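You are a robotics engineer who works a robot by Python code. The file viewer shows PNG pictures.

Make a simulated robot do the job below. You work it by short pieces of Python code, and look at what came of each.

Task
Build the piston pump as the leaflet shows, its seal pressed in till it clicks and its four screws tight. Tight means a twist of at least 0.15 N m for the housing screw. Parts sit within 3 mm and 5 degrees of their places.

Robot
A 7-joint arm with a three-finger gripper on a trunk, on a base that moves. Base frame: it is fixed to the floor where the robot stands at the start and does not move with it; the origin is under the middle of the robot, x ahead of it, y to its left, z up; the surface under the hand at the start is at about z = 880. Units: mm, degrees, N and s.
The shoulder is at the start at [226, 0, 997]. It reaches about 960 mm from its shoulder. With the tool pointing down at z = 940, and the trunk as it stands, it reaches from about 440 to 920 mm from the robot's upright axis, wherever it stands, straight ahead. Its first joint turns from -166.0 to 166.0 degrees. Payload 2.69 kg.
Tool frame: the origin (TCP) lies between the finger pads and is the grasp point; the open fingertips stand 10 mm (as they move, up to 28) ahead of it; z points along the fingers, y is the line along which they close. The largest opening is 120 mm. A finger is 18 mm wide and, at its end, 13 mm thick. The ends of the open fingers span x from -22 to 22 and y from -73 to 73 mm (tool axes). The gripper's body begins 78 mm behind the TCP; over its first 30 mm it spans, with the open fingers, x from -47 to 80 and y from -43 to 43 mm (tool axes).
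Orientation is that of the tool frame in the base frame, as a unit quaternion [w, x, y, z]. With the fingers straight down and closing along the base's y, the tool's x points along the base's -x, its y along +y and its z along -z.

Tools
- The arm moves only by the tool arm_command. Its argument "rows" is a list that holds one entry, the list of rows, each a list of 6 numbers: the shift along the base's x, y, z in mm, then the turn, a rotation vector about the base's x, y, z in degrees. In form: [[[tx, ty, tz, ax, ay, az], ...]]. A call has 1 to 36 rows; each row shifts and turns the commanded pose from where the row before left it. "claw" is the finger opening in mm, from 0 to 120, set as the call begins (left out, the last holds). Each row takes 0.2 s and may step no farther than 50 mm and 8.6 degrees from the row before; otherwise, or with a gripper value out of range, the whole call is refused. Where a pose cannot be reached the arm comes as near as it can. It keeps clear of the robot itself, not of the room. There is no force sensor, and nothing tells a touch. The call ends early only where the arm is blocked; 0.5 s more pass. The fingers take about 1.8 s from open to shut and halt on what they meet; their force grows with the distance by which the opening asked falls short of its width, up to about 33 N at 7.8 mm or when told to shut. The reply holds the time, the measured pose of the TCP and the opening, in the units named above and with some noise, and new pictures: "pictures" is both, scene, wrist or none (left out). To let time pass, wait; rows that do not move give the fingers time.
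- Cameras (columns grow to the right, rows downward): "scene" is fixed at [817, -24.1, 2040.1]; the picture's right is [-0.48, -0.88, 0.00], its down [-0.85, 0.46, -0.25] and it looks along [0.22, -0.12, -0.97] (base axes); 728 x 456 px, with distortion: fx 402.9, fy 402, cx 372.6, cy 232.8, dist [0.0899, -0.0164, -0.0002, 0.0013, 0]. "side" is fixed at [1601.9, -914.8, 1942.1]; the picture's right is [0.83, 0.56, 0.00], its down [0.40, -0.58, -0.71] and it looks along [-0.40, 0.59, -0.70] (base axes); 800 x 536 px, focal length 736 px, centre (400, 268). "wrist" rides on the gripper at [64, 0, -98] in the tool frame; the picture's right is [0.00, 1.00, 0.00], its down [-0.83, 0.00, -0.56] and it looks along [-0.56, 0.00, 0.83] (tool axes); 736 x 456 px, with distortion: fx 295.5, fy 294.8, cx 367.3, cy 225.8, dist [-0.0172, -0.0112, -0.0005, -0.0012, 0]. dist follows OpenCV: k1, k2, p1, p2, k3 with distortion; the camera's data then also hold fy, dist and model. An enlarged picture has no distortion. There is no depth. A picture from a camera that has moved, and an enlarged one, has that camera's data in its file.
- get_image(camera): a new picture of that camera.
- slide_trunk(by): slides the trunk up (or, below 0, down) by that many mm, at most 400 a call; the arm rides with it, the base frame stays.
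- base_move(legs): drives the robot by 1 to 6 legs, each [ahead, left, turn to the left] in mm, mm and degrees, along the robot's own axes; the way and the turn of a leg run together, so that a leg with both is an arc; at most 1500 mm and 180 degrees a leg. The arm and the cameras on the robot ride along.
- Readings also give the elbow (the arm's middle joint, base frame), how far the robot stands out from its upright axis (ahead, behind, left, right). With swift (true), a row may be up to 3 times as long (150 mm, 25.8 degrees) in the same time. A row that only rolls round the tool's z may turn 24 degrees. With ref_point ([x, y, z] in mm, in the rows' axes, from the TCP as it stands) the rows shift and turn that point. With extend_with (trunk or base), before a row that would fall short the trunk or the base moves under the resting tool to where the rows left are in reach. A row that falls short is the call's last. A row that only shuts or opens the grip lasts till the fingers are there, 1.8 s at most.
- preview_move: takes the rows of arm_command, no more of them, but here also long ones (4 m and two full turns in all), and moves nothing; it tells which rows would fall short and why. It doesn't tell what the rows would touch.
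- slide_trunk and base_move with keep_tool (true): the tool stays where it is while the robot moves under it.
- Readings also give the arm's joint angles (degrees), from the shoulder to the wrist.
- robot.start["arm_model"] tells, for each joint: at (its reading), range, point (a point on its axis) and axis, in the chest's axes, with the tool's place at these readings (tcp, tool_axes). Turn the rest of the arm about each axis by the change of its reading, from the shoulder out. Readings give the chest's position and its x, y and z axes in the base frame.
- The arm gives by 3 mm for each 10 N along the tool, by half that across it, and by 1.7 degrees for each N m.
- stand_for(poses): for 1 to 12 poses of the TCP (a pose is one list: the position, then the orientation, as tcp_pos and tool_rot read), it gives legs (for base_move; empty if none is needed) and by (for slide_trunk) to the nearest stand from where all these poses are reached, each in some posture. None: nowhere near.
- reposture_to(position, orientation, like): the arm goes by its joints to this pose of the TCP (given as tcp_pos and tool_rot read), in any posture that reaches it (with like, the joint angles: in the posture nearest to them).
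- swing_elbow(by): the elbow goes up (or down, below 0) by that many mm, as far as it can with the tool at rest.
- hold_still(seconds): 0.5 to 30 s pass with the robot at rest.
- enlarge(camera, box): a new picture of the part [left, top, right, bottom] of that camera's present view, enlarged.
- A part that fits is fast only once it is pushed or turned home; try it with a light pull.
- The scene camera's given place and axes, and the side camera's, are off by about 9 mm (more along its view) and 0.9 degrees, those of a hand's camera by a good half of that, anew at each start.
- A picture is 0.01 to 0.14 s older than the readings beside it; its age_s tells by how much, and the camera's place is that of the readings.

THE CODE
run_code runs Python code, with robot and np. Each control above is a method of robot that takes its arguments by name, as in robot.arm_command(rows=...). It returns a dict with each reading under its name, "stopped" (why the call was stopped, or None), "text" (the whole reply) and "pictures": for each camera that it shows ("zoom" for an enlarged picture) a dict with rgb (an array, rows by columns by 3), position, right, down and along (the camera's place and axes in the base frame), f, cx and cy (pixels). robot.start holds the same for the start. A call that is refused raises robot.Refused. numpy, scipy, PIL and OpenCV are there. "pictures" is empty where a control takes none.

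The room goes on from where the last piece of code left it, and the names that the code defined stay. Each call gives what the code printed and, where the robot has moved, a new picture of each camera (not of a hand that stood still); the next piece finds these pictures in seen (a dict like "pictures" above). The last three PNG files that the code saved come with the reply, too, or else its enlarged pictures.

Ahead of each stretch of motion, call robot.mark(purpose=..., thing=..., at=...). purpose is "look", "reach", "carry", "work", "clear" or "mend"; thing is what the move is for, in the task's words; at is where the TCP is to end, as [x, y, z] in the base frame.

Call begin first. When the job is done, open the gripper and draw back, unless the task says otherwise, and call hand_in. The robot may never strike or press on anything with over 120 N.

Request:
begin()

```text
The code runs in /workdir/runs/start0.
t: 0.0
tcp_pos: [576.0, 251.6, 998.7]
tool_rot: [0.0, 0.0, 1.0, 0.0]
grip_width: 120.1
joint angles: [-91.3, 105.3, 65.0, 105.5, -112.5, -108.8, -21.4]
elbow: [250.7, 345.4, 1106.4]
trunk travel left (down, up): [-574.0, 39.0]
robot x, y, heading: [-2.3, 0.6, -0.2]
stands out: [623.0, 306.0, 414.0, 306.0]
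chest position: [125.8, 0.5, 996.5]
chest axes: [[1.0, 0.0, 0.0], [0.0, 1.0, 0.0], [0.0, 0.0, 1.0]]
at 0 s; pictures: scene, wrist, side
```

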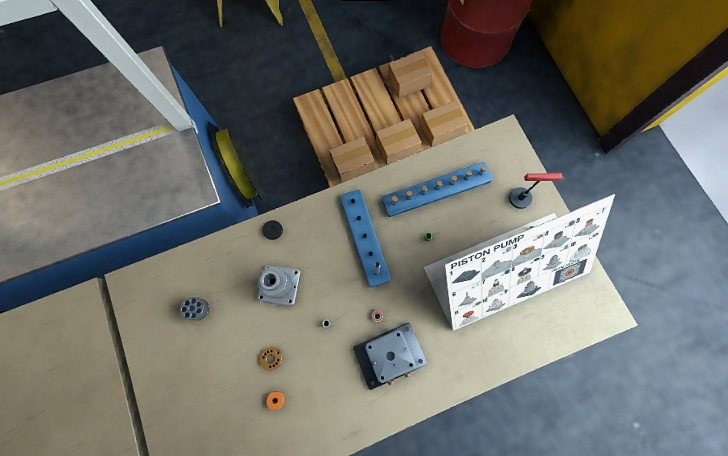

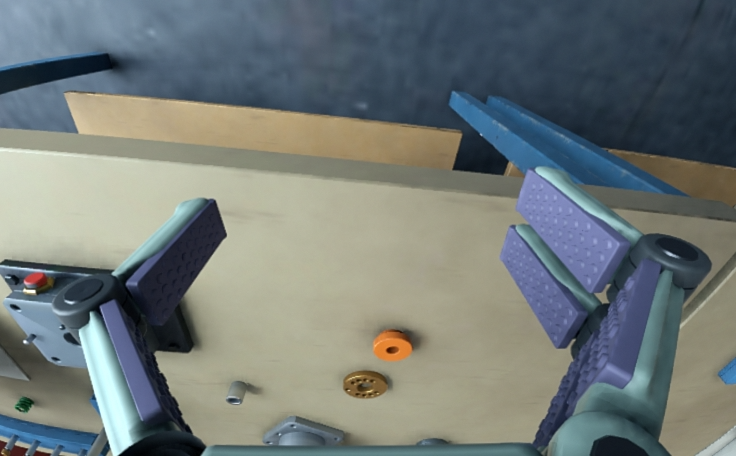

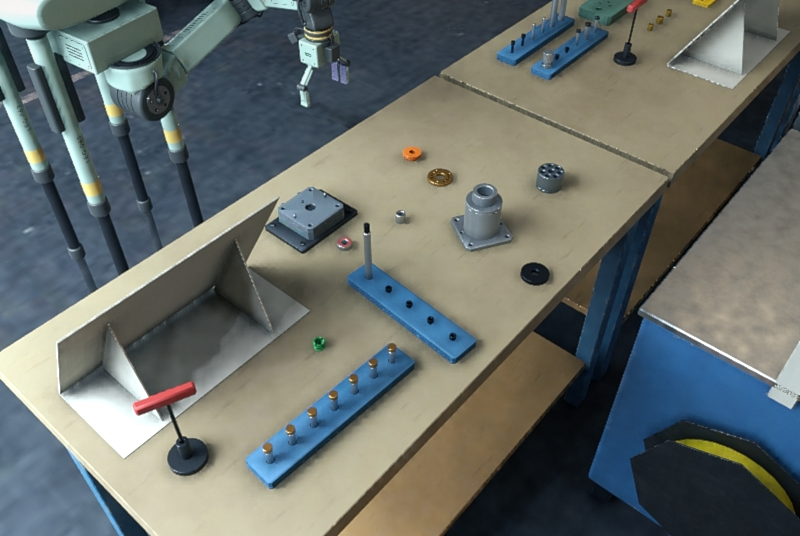

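```python
import numpy as np, cv2
from PIL import Image
print(robot.start.keys())
print(robot.start['arm_model'])
def save(r, name):
    Image.fromarray(np.array(r['pictures']['zoom']['rgb']).astype(np.uint8)).save(name)
r=robot.enlarge(camera='scene', box=[435,185,625,335])
save(r,'a.png'); print(r['text']); print({k:v for k,v in r['pictures']['zoom'].items() if k!='rgb'}, r['pictures']['zoom']['rgb'].shape)
```

```text
dict_keys(['stopped', 'text', 't', 'tcp_pos', 'tool_rot', 'grip_width', 'joint angles', 'elbow', 'trunk travel left (down, up)', 'robot x, y, heading', 'stands out', 'chest position', 'chest axes', 'pictures', 'arm_model'])
{'at': [-91.25, 105.26, 64.99, 105.46, -112.52, -108.83, -21.41], 'range': [[-164.0, 164.0], [-66.0, 124.0], [-147.0, 147.0], [2.0, 147.0], [-164.0, 164.0], [-115.0, 115.0], [-172.0, 172.0]], 'point': [[100.0, 0.0, 100.0], [100.0, 0.0, 0.0], [97.7, 104.2, 28.4], [124.5, 344.0, 109.2], [233.8, 336.1, 159.2], [449.5, 251.6, 238.2], [449.5, 251.6, 168.2]], 'axis': [[0.0, 0.0, -1.0], [0.9998, 0.0218, 0.0], [-0.0211, 0.9645, 0.2633], [0.4175, 0.2477, -0.8742], [0.8811, -0.3454, 0.323], [-0.3649, -0.931, -0.0001], [0.0002, 0.0, -1.0]], 'slides': [False, False, False, False, False, False, False], 'tcp': [449.5, 251.6, 2.8], 'tool_axes': [[-1.0, -0.0002, -0.0002], [-0.0002, 1.0, 0.0], [0.0002, 0.0, -1.0]]}
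3.04 times; it has an f, cx and cy of its own
{'position': array([ 817. ,  -24.1, 2040.1]), 'right': array([-0.4783, -0.8782,  0.    ]), 'down': array([-0.8513,  0.4637, -0.2455]), 'along': array([ 0.2156, -0.1174, -0.9694]), 'f': 1223.2, 'cx': -100.7, 'cy': 144.8, 'age_s': 0.03} (453, 728, 3)
at 0 s; pictures: a.png
```

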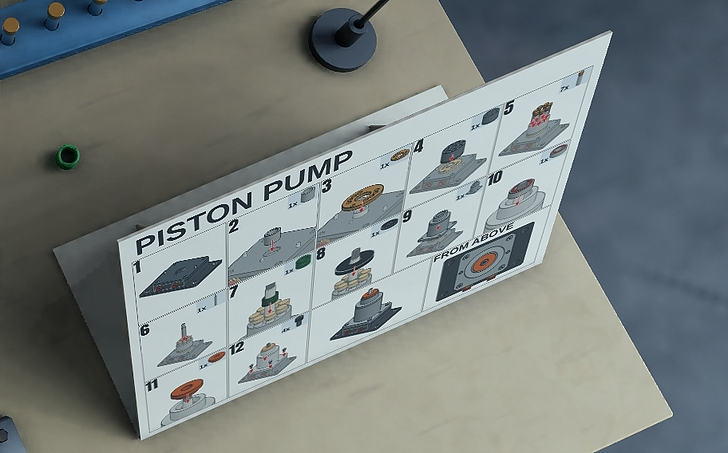

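```python
def zoom(cam, box, name=None, up=1):
    r=robot.enlarge(camera=cam, box=box)
    p=r['pictures']['zoom']
    if name:
        im=Image.fromarray(np.array(p['rgb']).astype(np.uint8))
        if up!=1: im=im.resize((int(im.width*up),int(im.height*up)),Image.LANCZOS)
        im.save(name)
    return p
p1=zoom('scene',[440,240,520,290],'a.png',1.7)
p2=zoom('scene',[440,280,520,332],'b.png',1.7)
p3=zoom('scene',[505,215,585,265],'c.png',1.7)
print(p1['f'])
```

```text
3655.7
at 0 s; pictures: a.png, b.png, c.png
```

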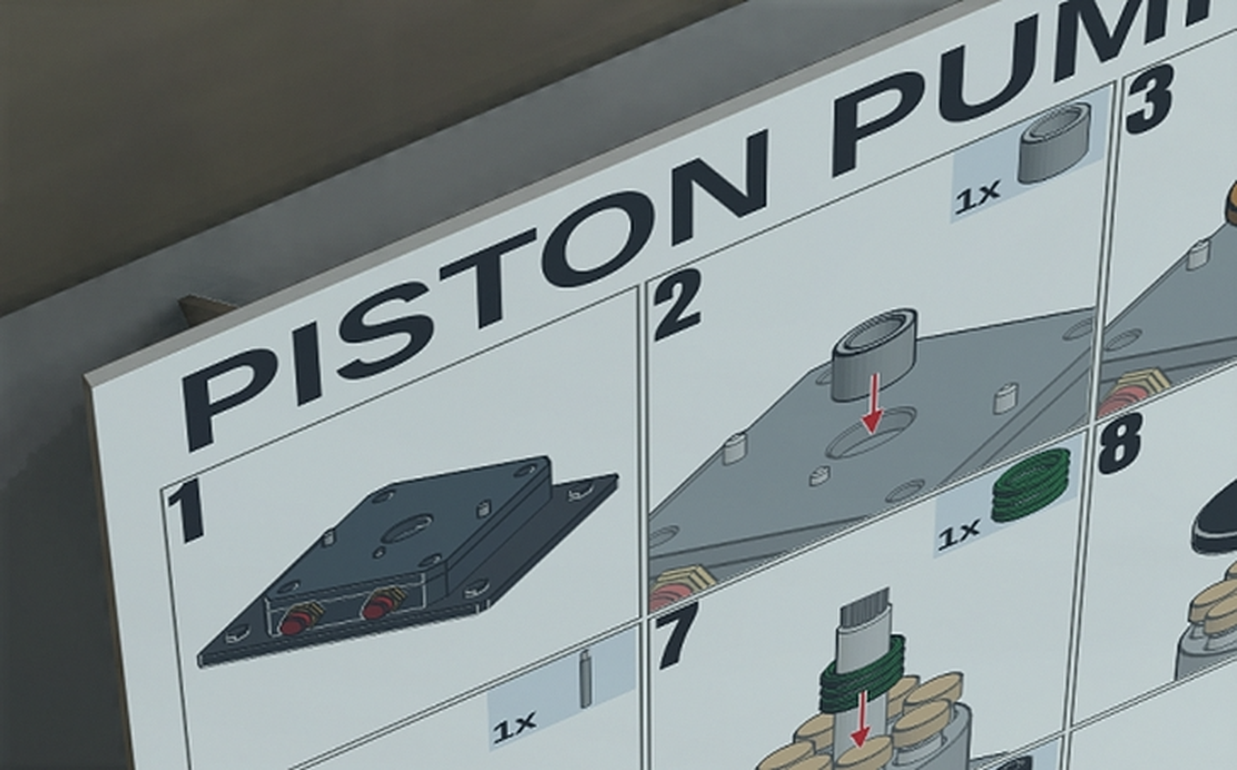

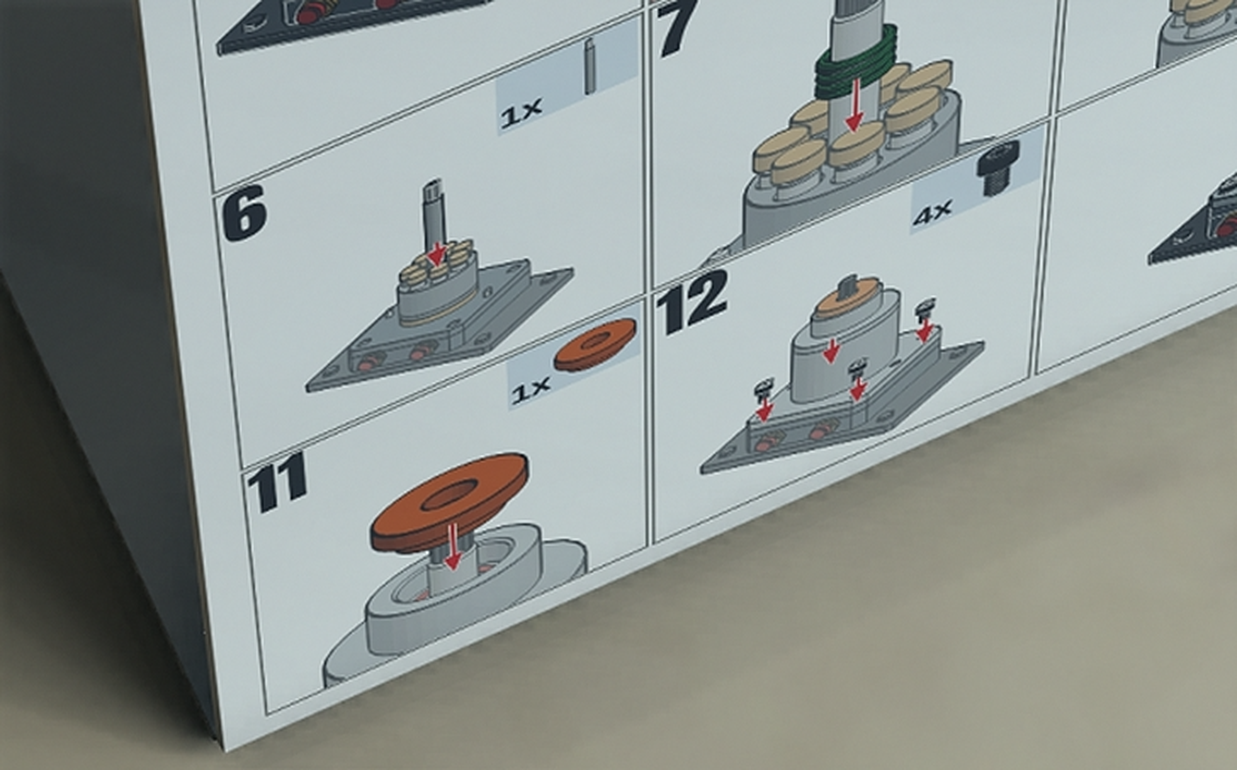

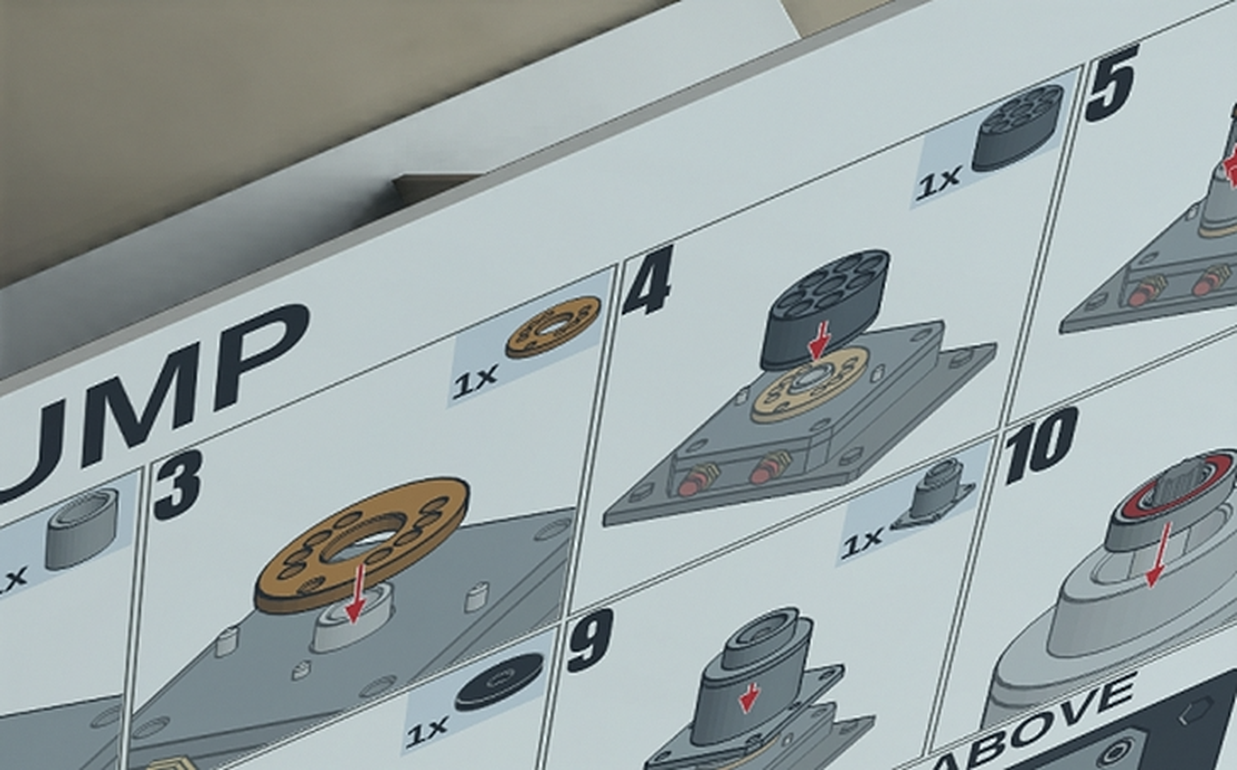

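```python
p1=zoom('scene',[550,205,615,250],'a.png',1.7)
p2=zoom('scene',[495,262,565,312],'b.png',1.7)
p3=zoom('scene',[535,240,605,290],'c.png',1.7)
```

```text
at 0 s; pictures: a.png, b.png, c.png
```

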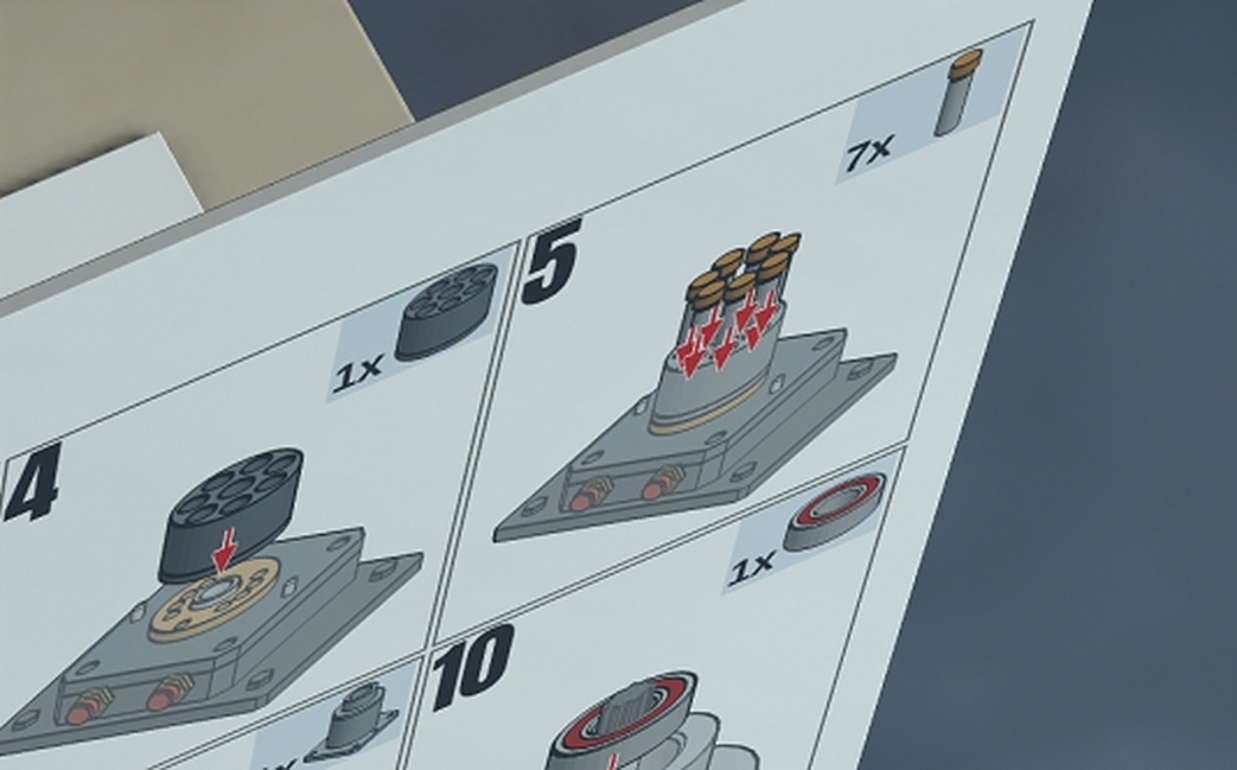

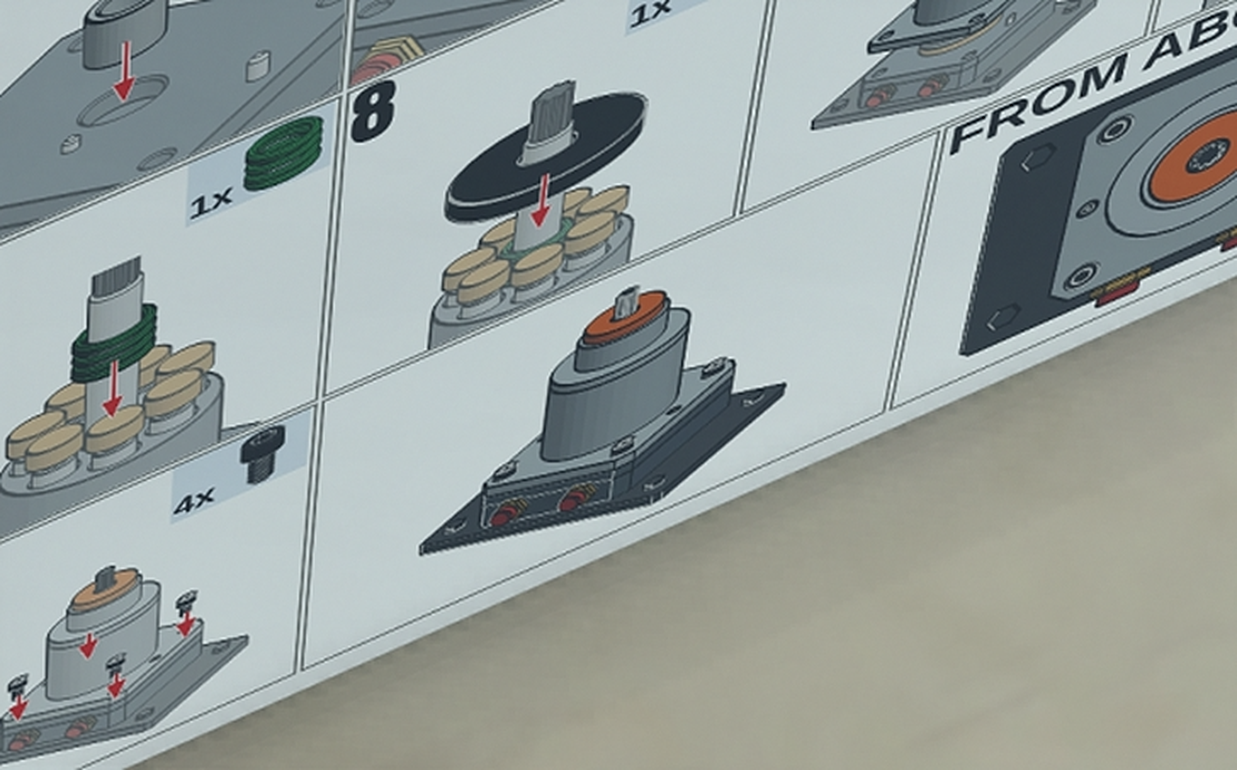

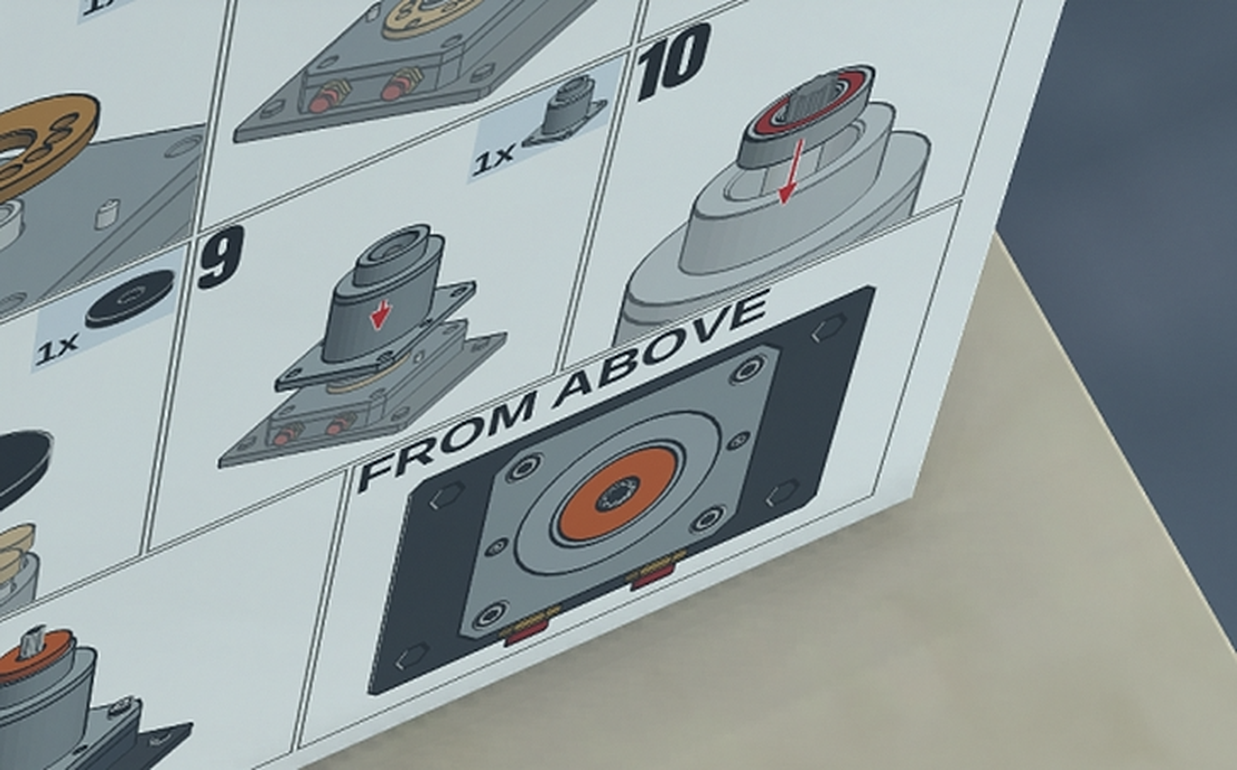

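```python
p1=zoom('scene',[345,315,440,395],'a.png',1.7)
p2=zoom('scene',[245,255,340,335],'b.png',1.7)
p3=zoom('scene',[240,340,310,415],'c.png',1.7)
```

```text
at 0 s; pictures: a.png, b.png, c.png
```

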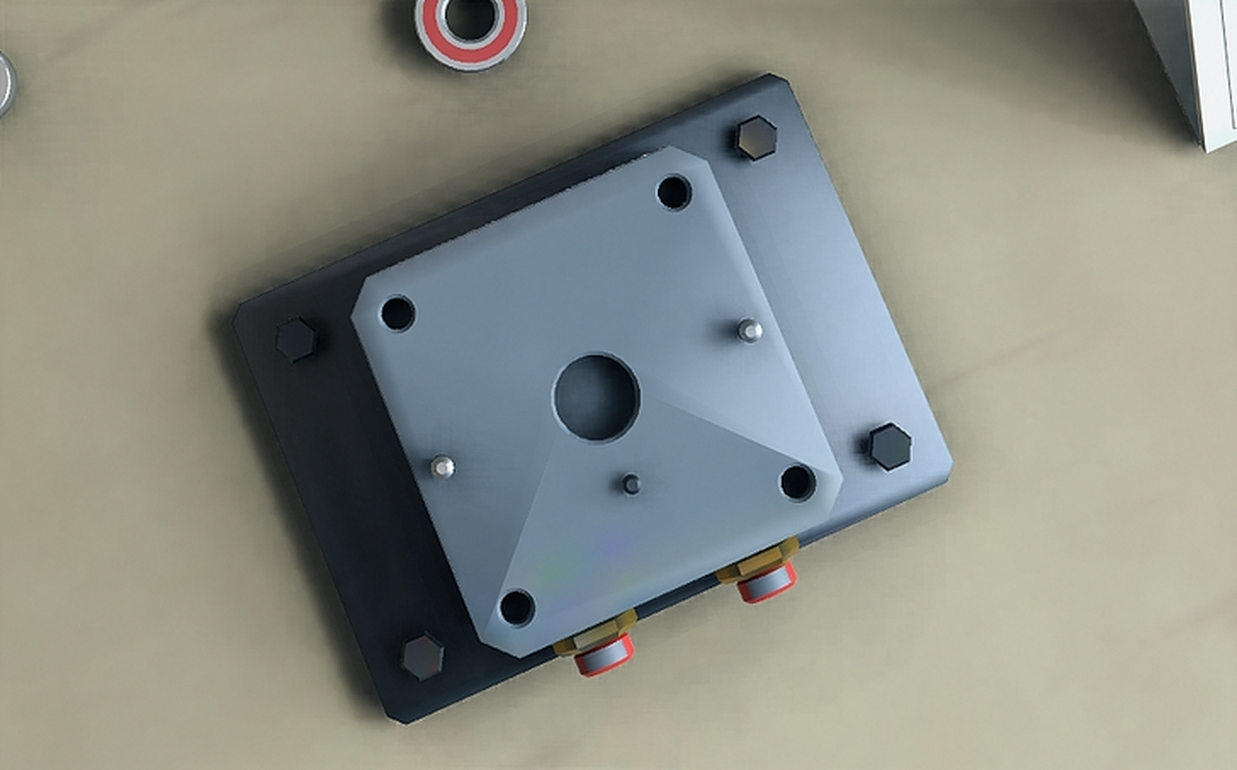

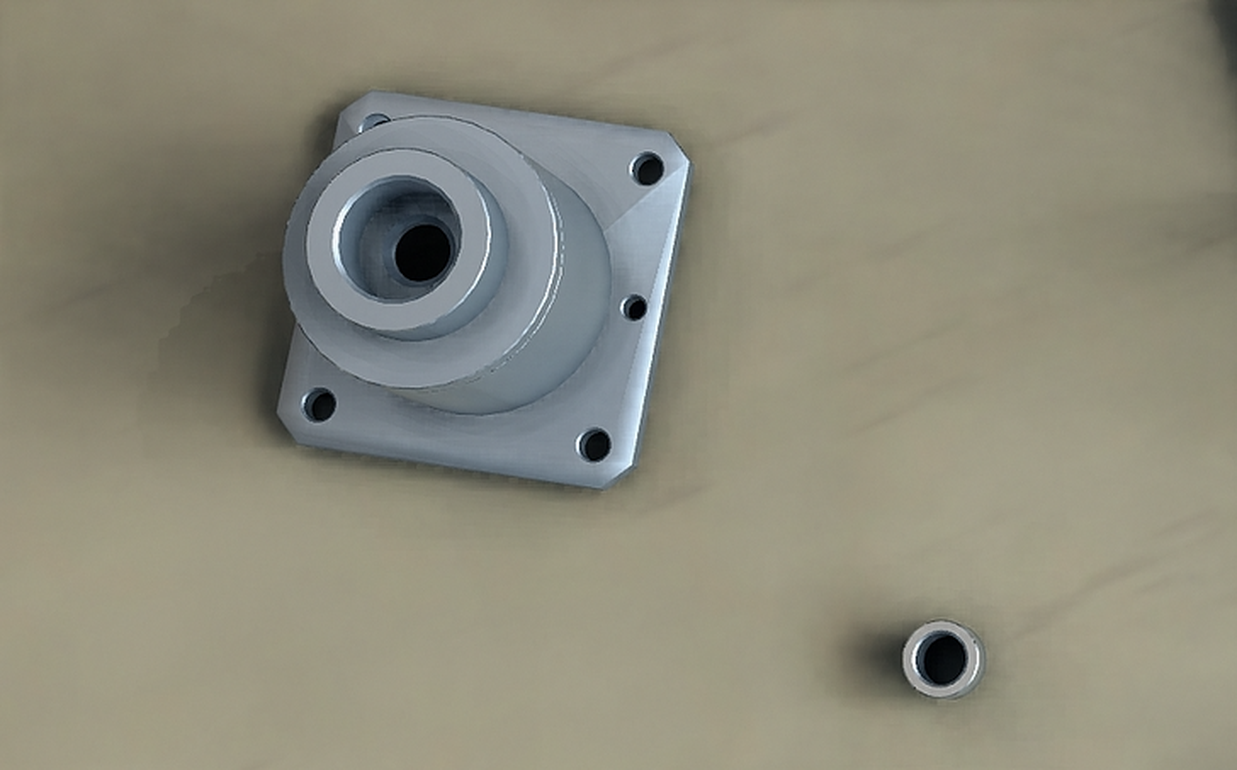

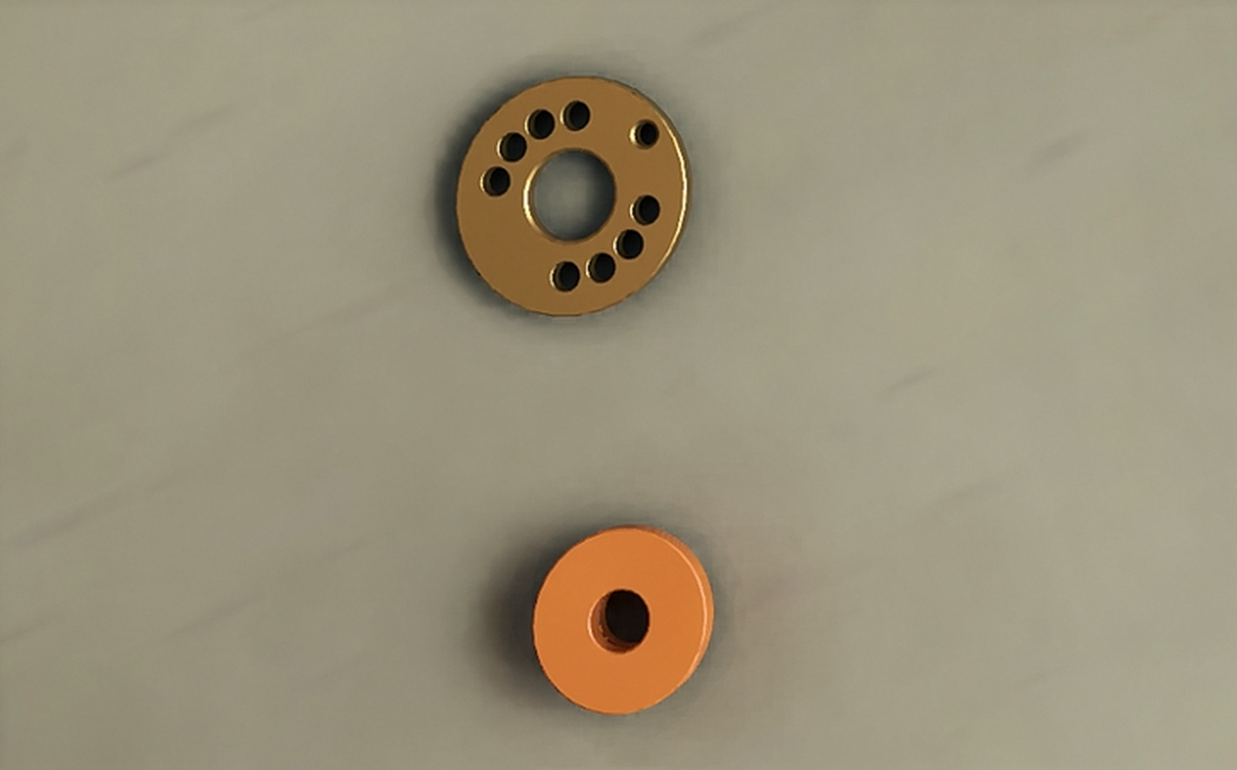

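```python
p1=zoom('scene',[325,185,405,295],'a.png',1.7)
p2=zoom('scene',[378,155,500,245],'b.png',1.7)
p3=zoom('scene',[165,285,225,330],'c.png',1.7)
```

```text
at 0 s; pictures: a.png, b.png, c.png
```

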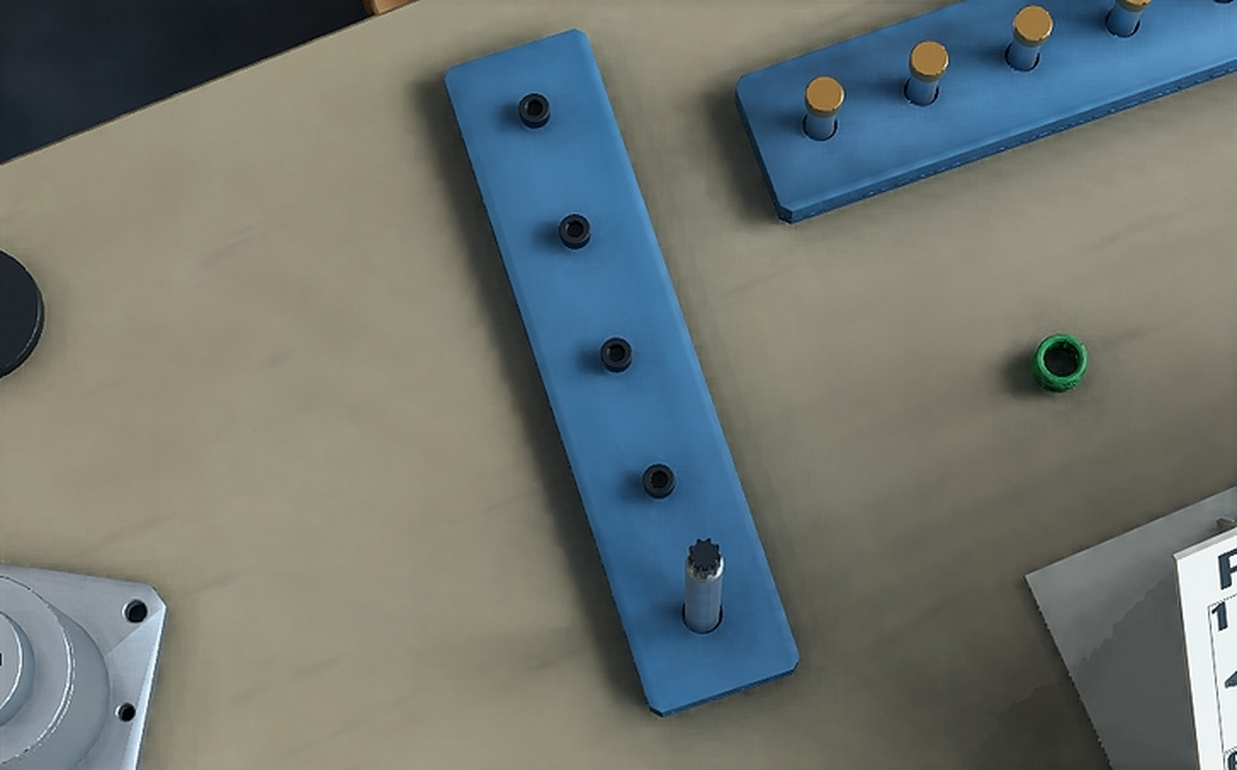

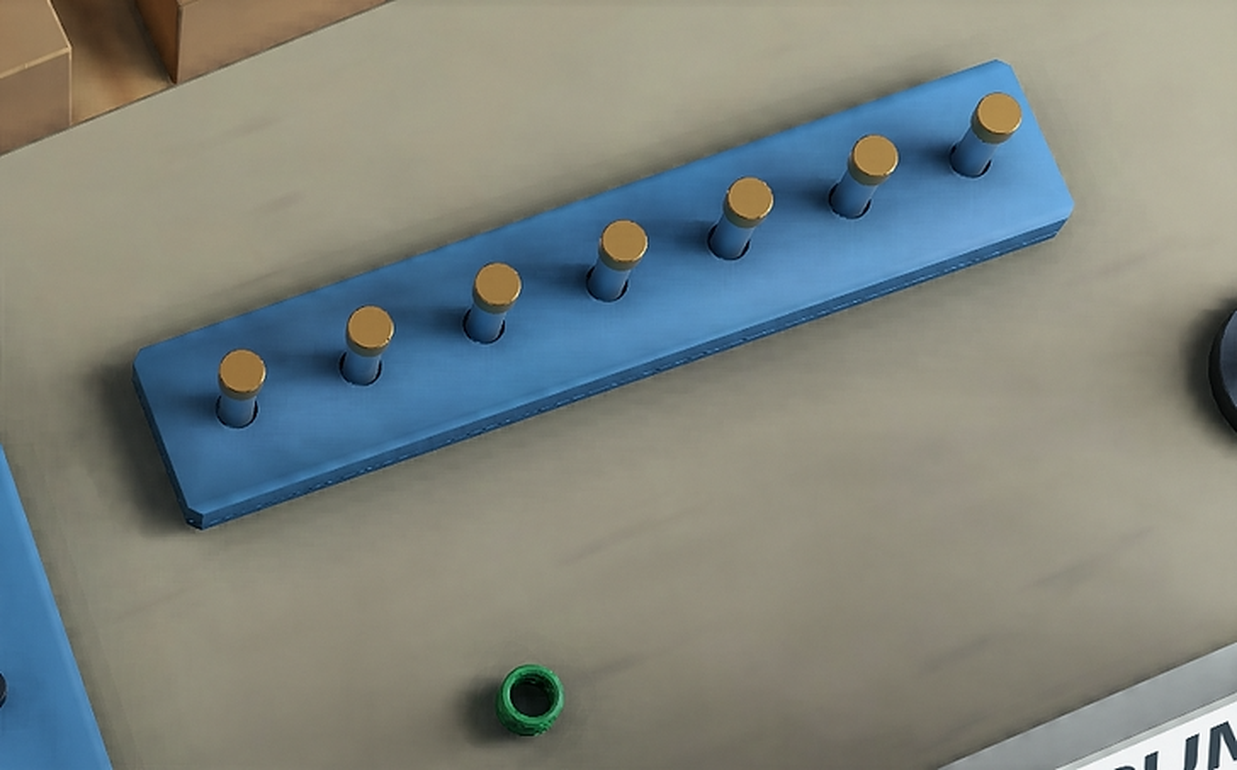

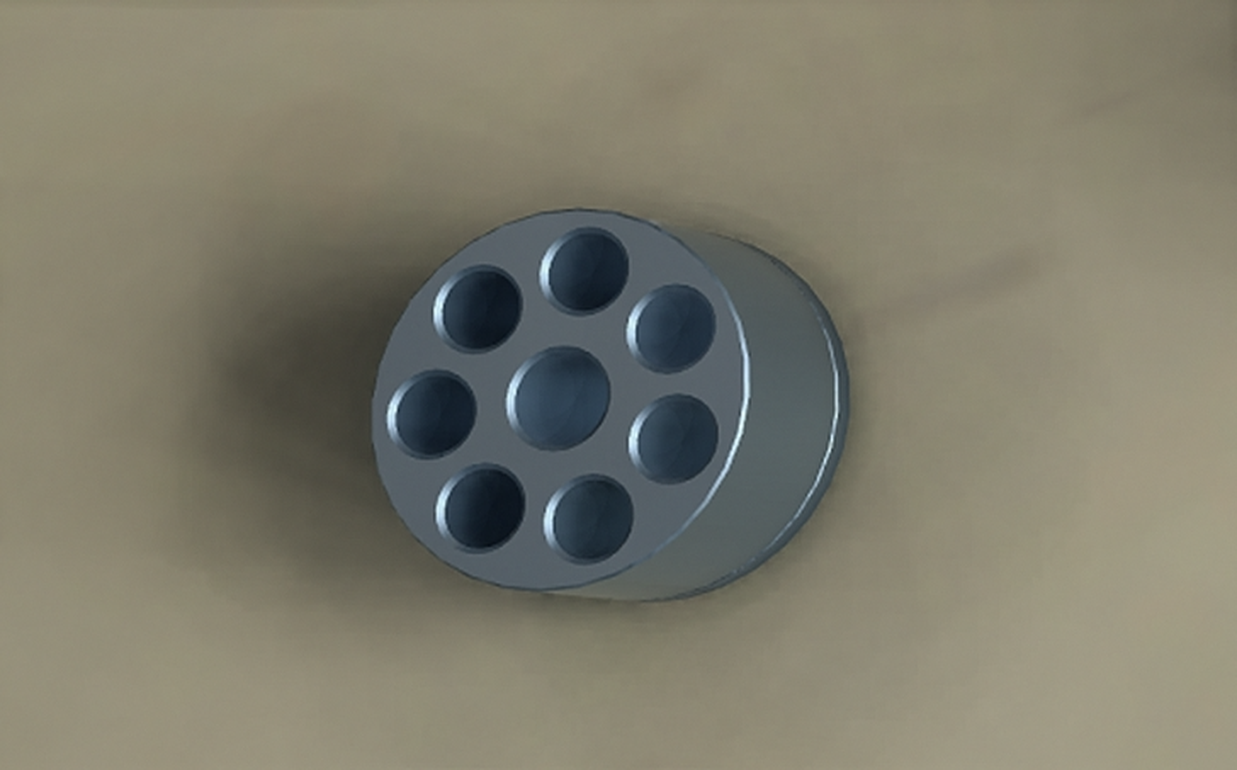

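```python
p1=zoom('side',[255,175,385,262],'a.png',1.6)
p2=zoom('side',[385,135,575,262],'b.png',1.6)
p3=zoom('side',[335,210,485,370],'c.png',1.6)
```

```text
at 0 s; pictures: a.png, b.png, c.png
```

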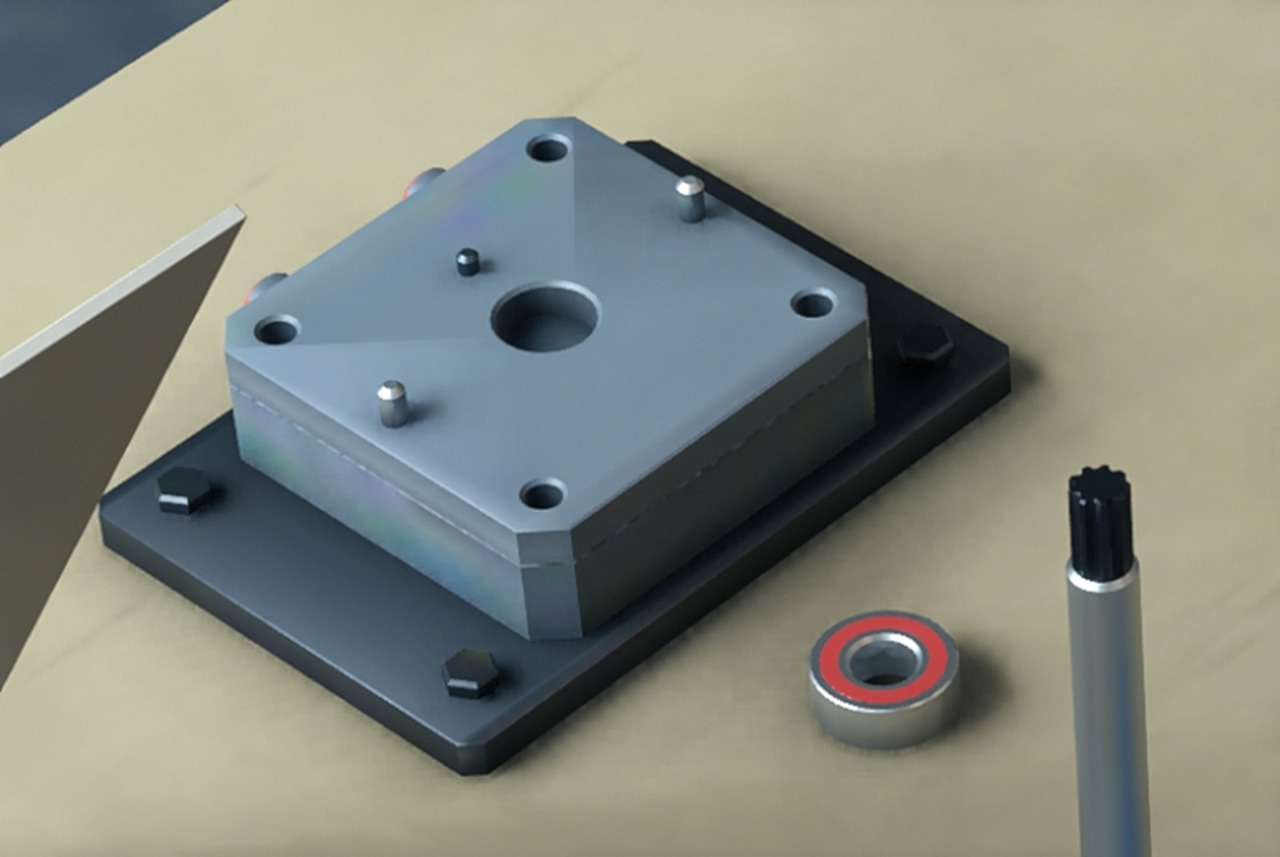

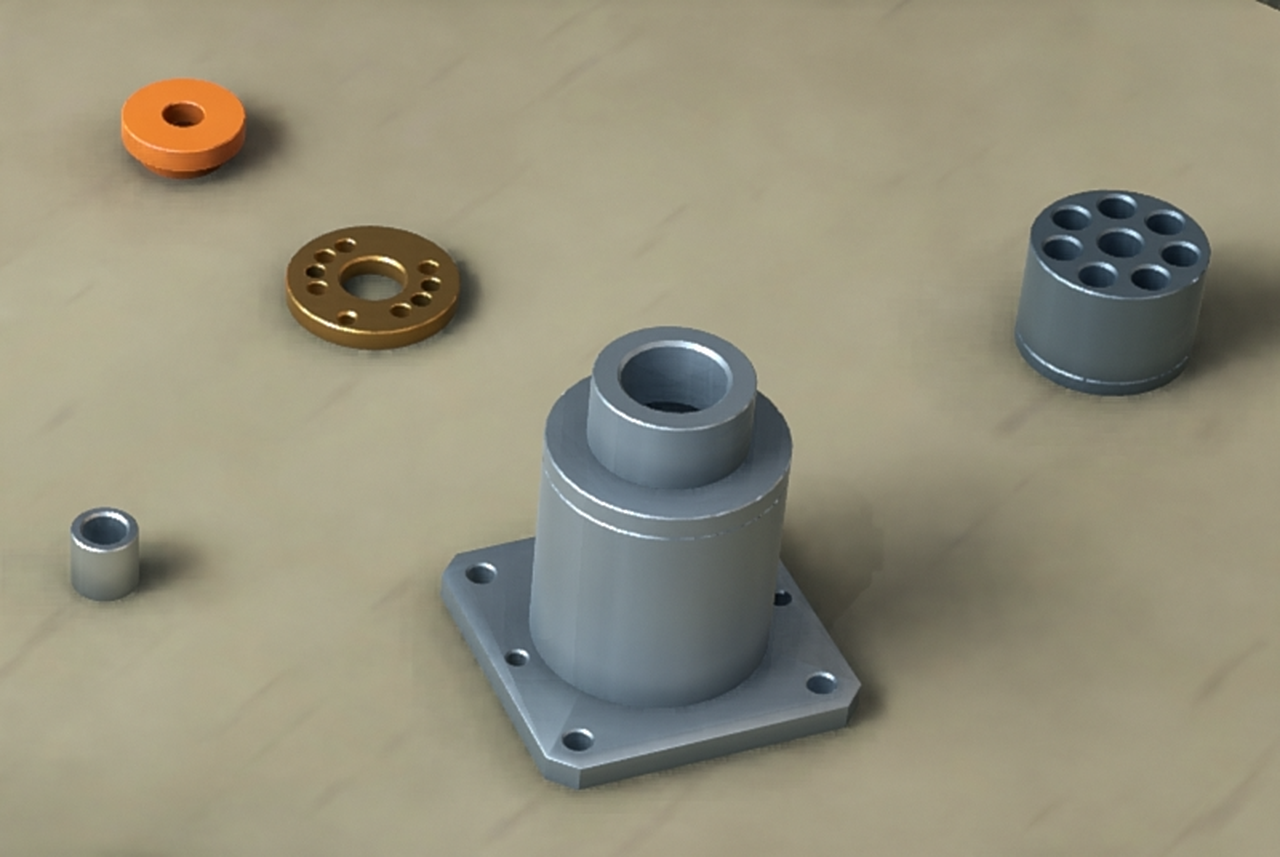

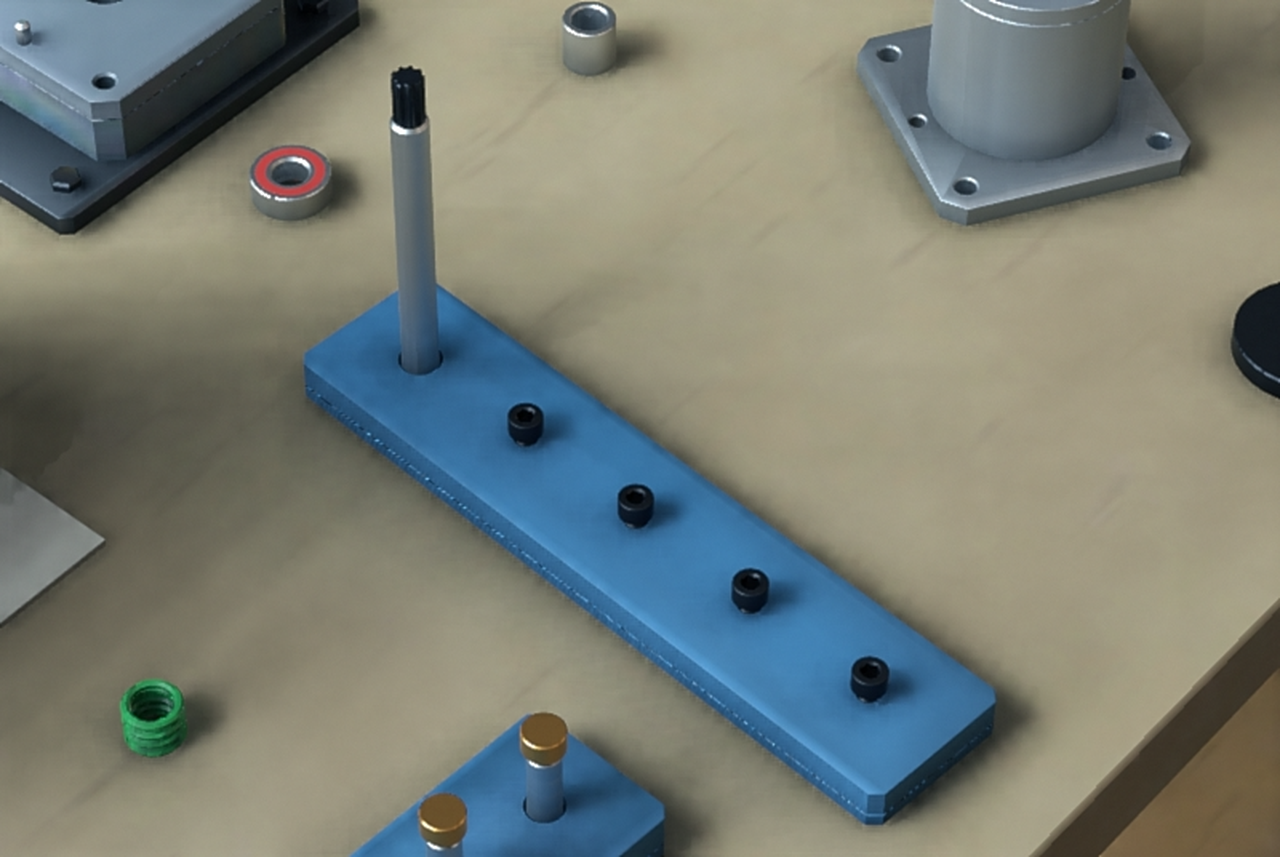

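```python
p1=zoom('side',[110,370,240,485],'a.png',1.6)
p2=zoom('side',[235,325,425,495],'b.png',1.6)
p3=zoom('side',[490,245,580,300],'c.png',1.6)
```

```text
at 0 s; pictures: a.png, b.png, c.png
```

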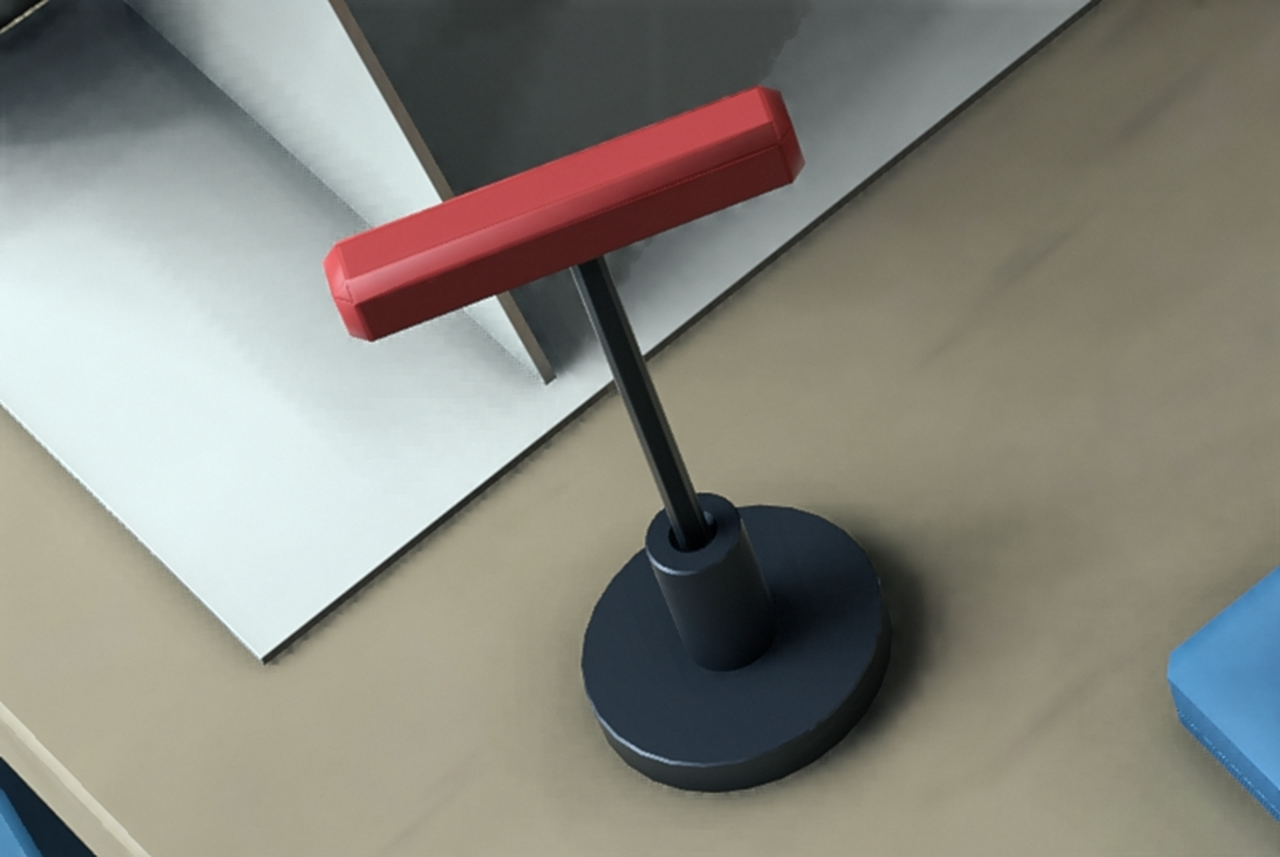

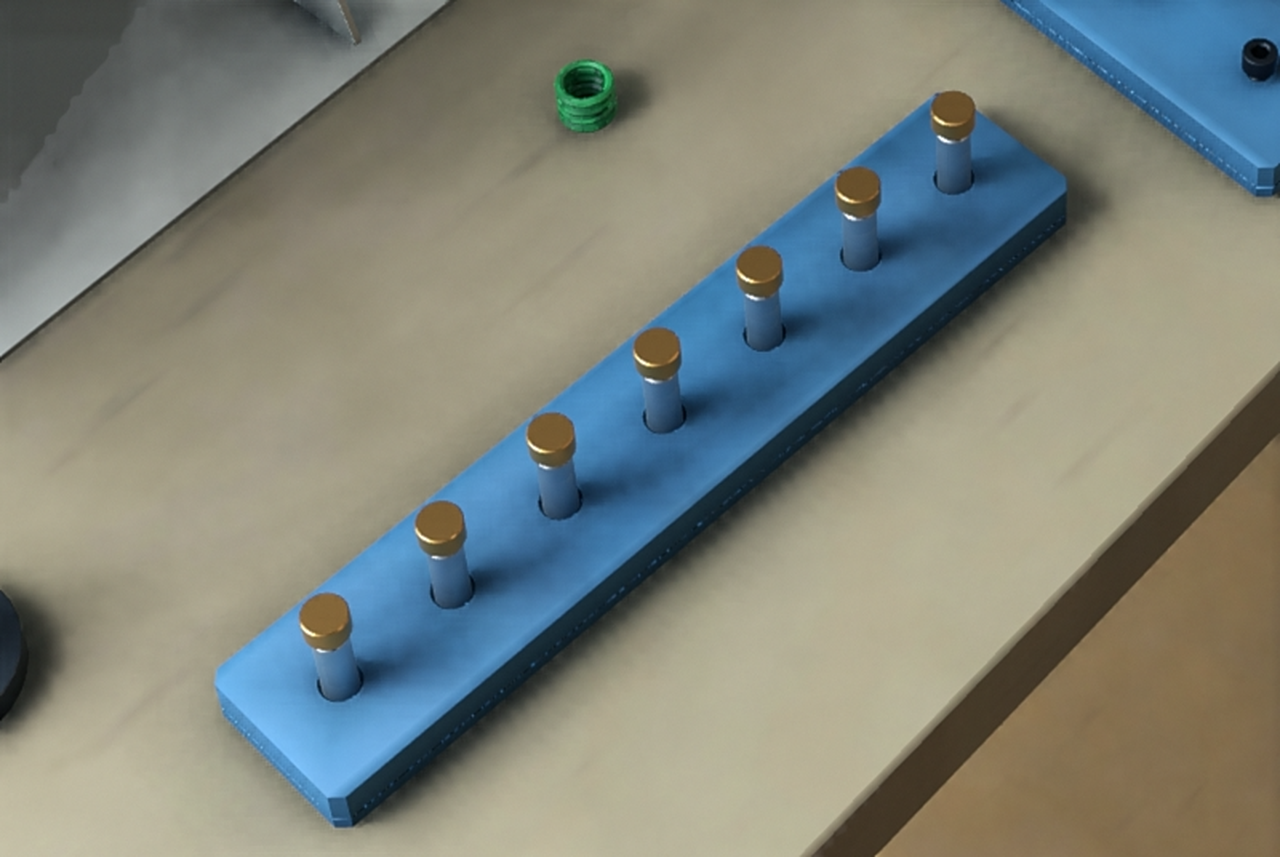

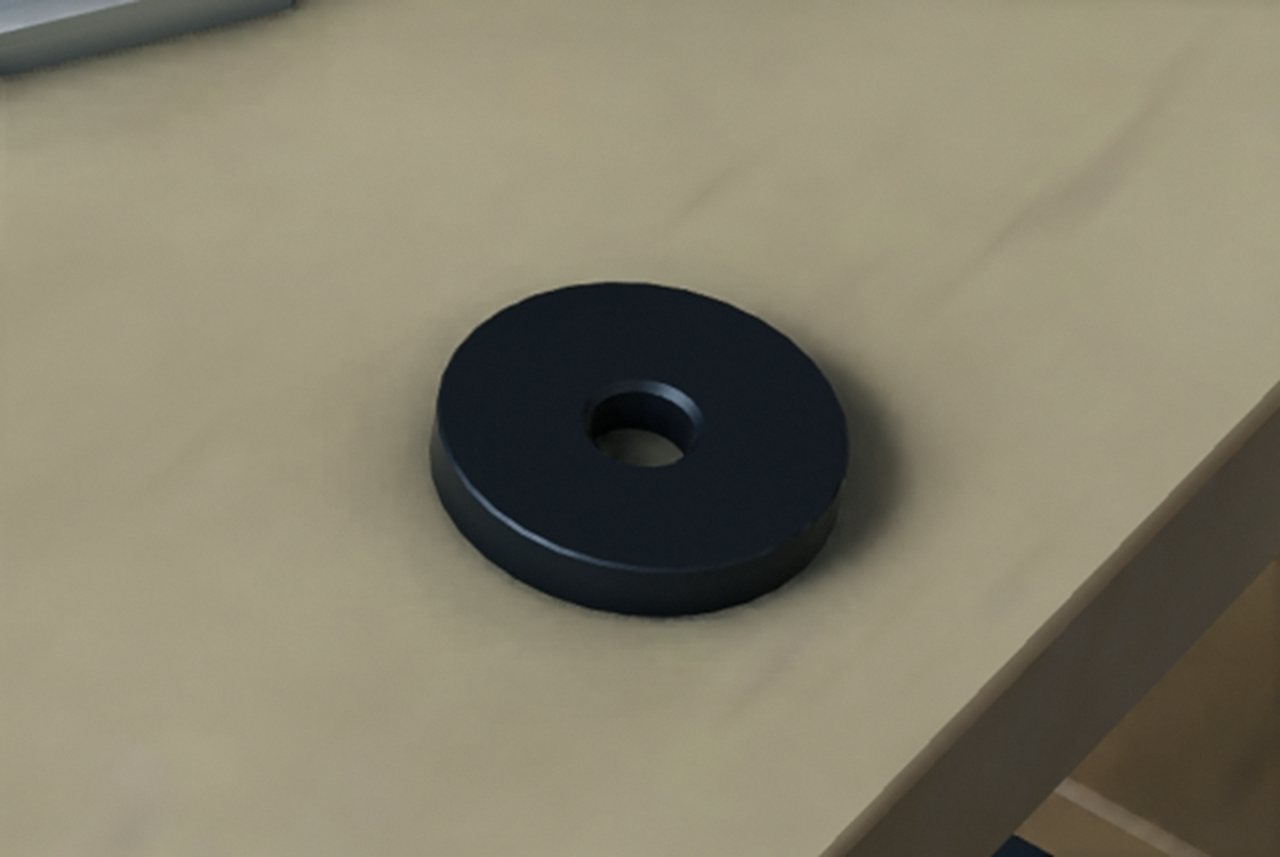

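```python
p1=zoom('scene',[495,160,575,215],'a.png',1.6)
p2=zoom('side',[260,0,380,120],'b.png',1.6)
p3=zoom('scene',[245,210,305,250],'c.png',1.6)
```

```text
at 0 s; pictures: a.png, b.png, c.png
```

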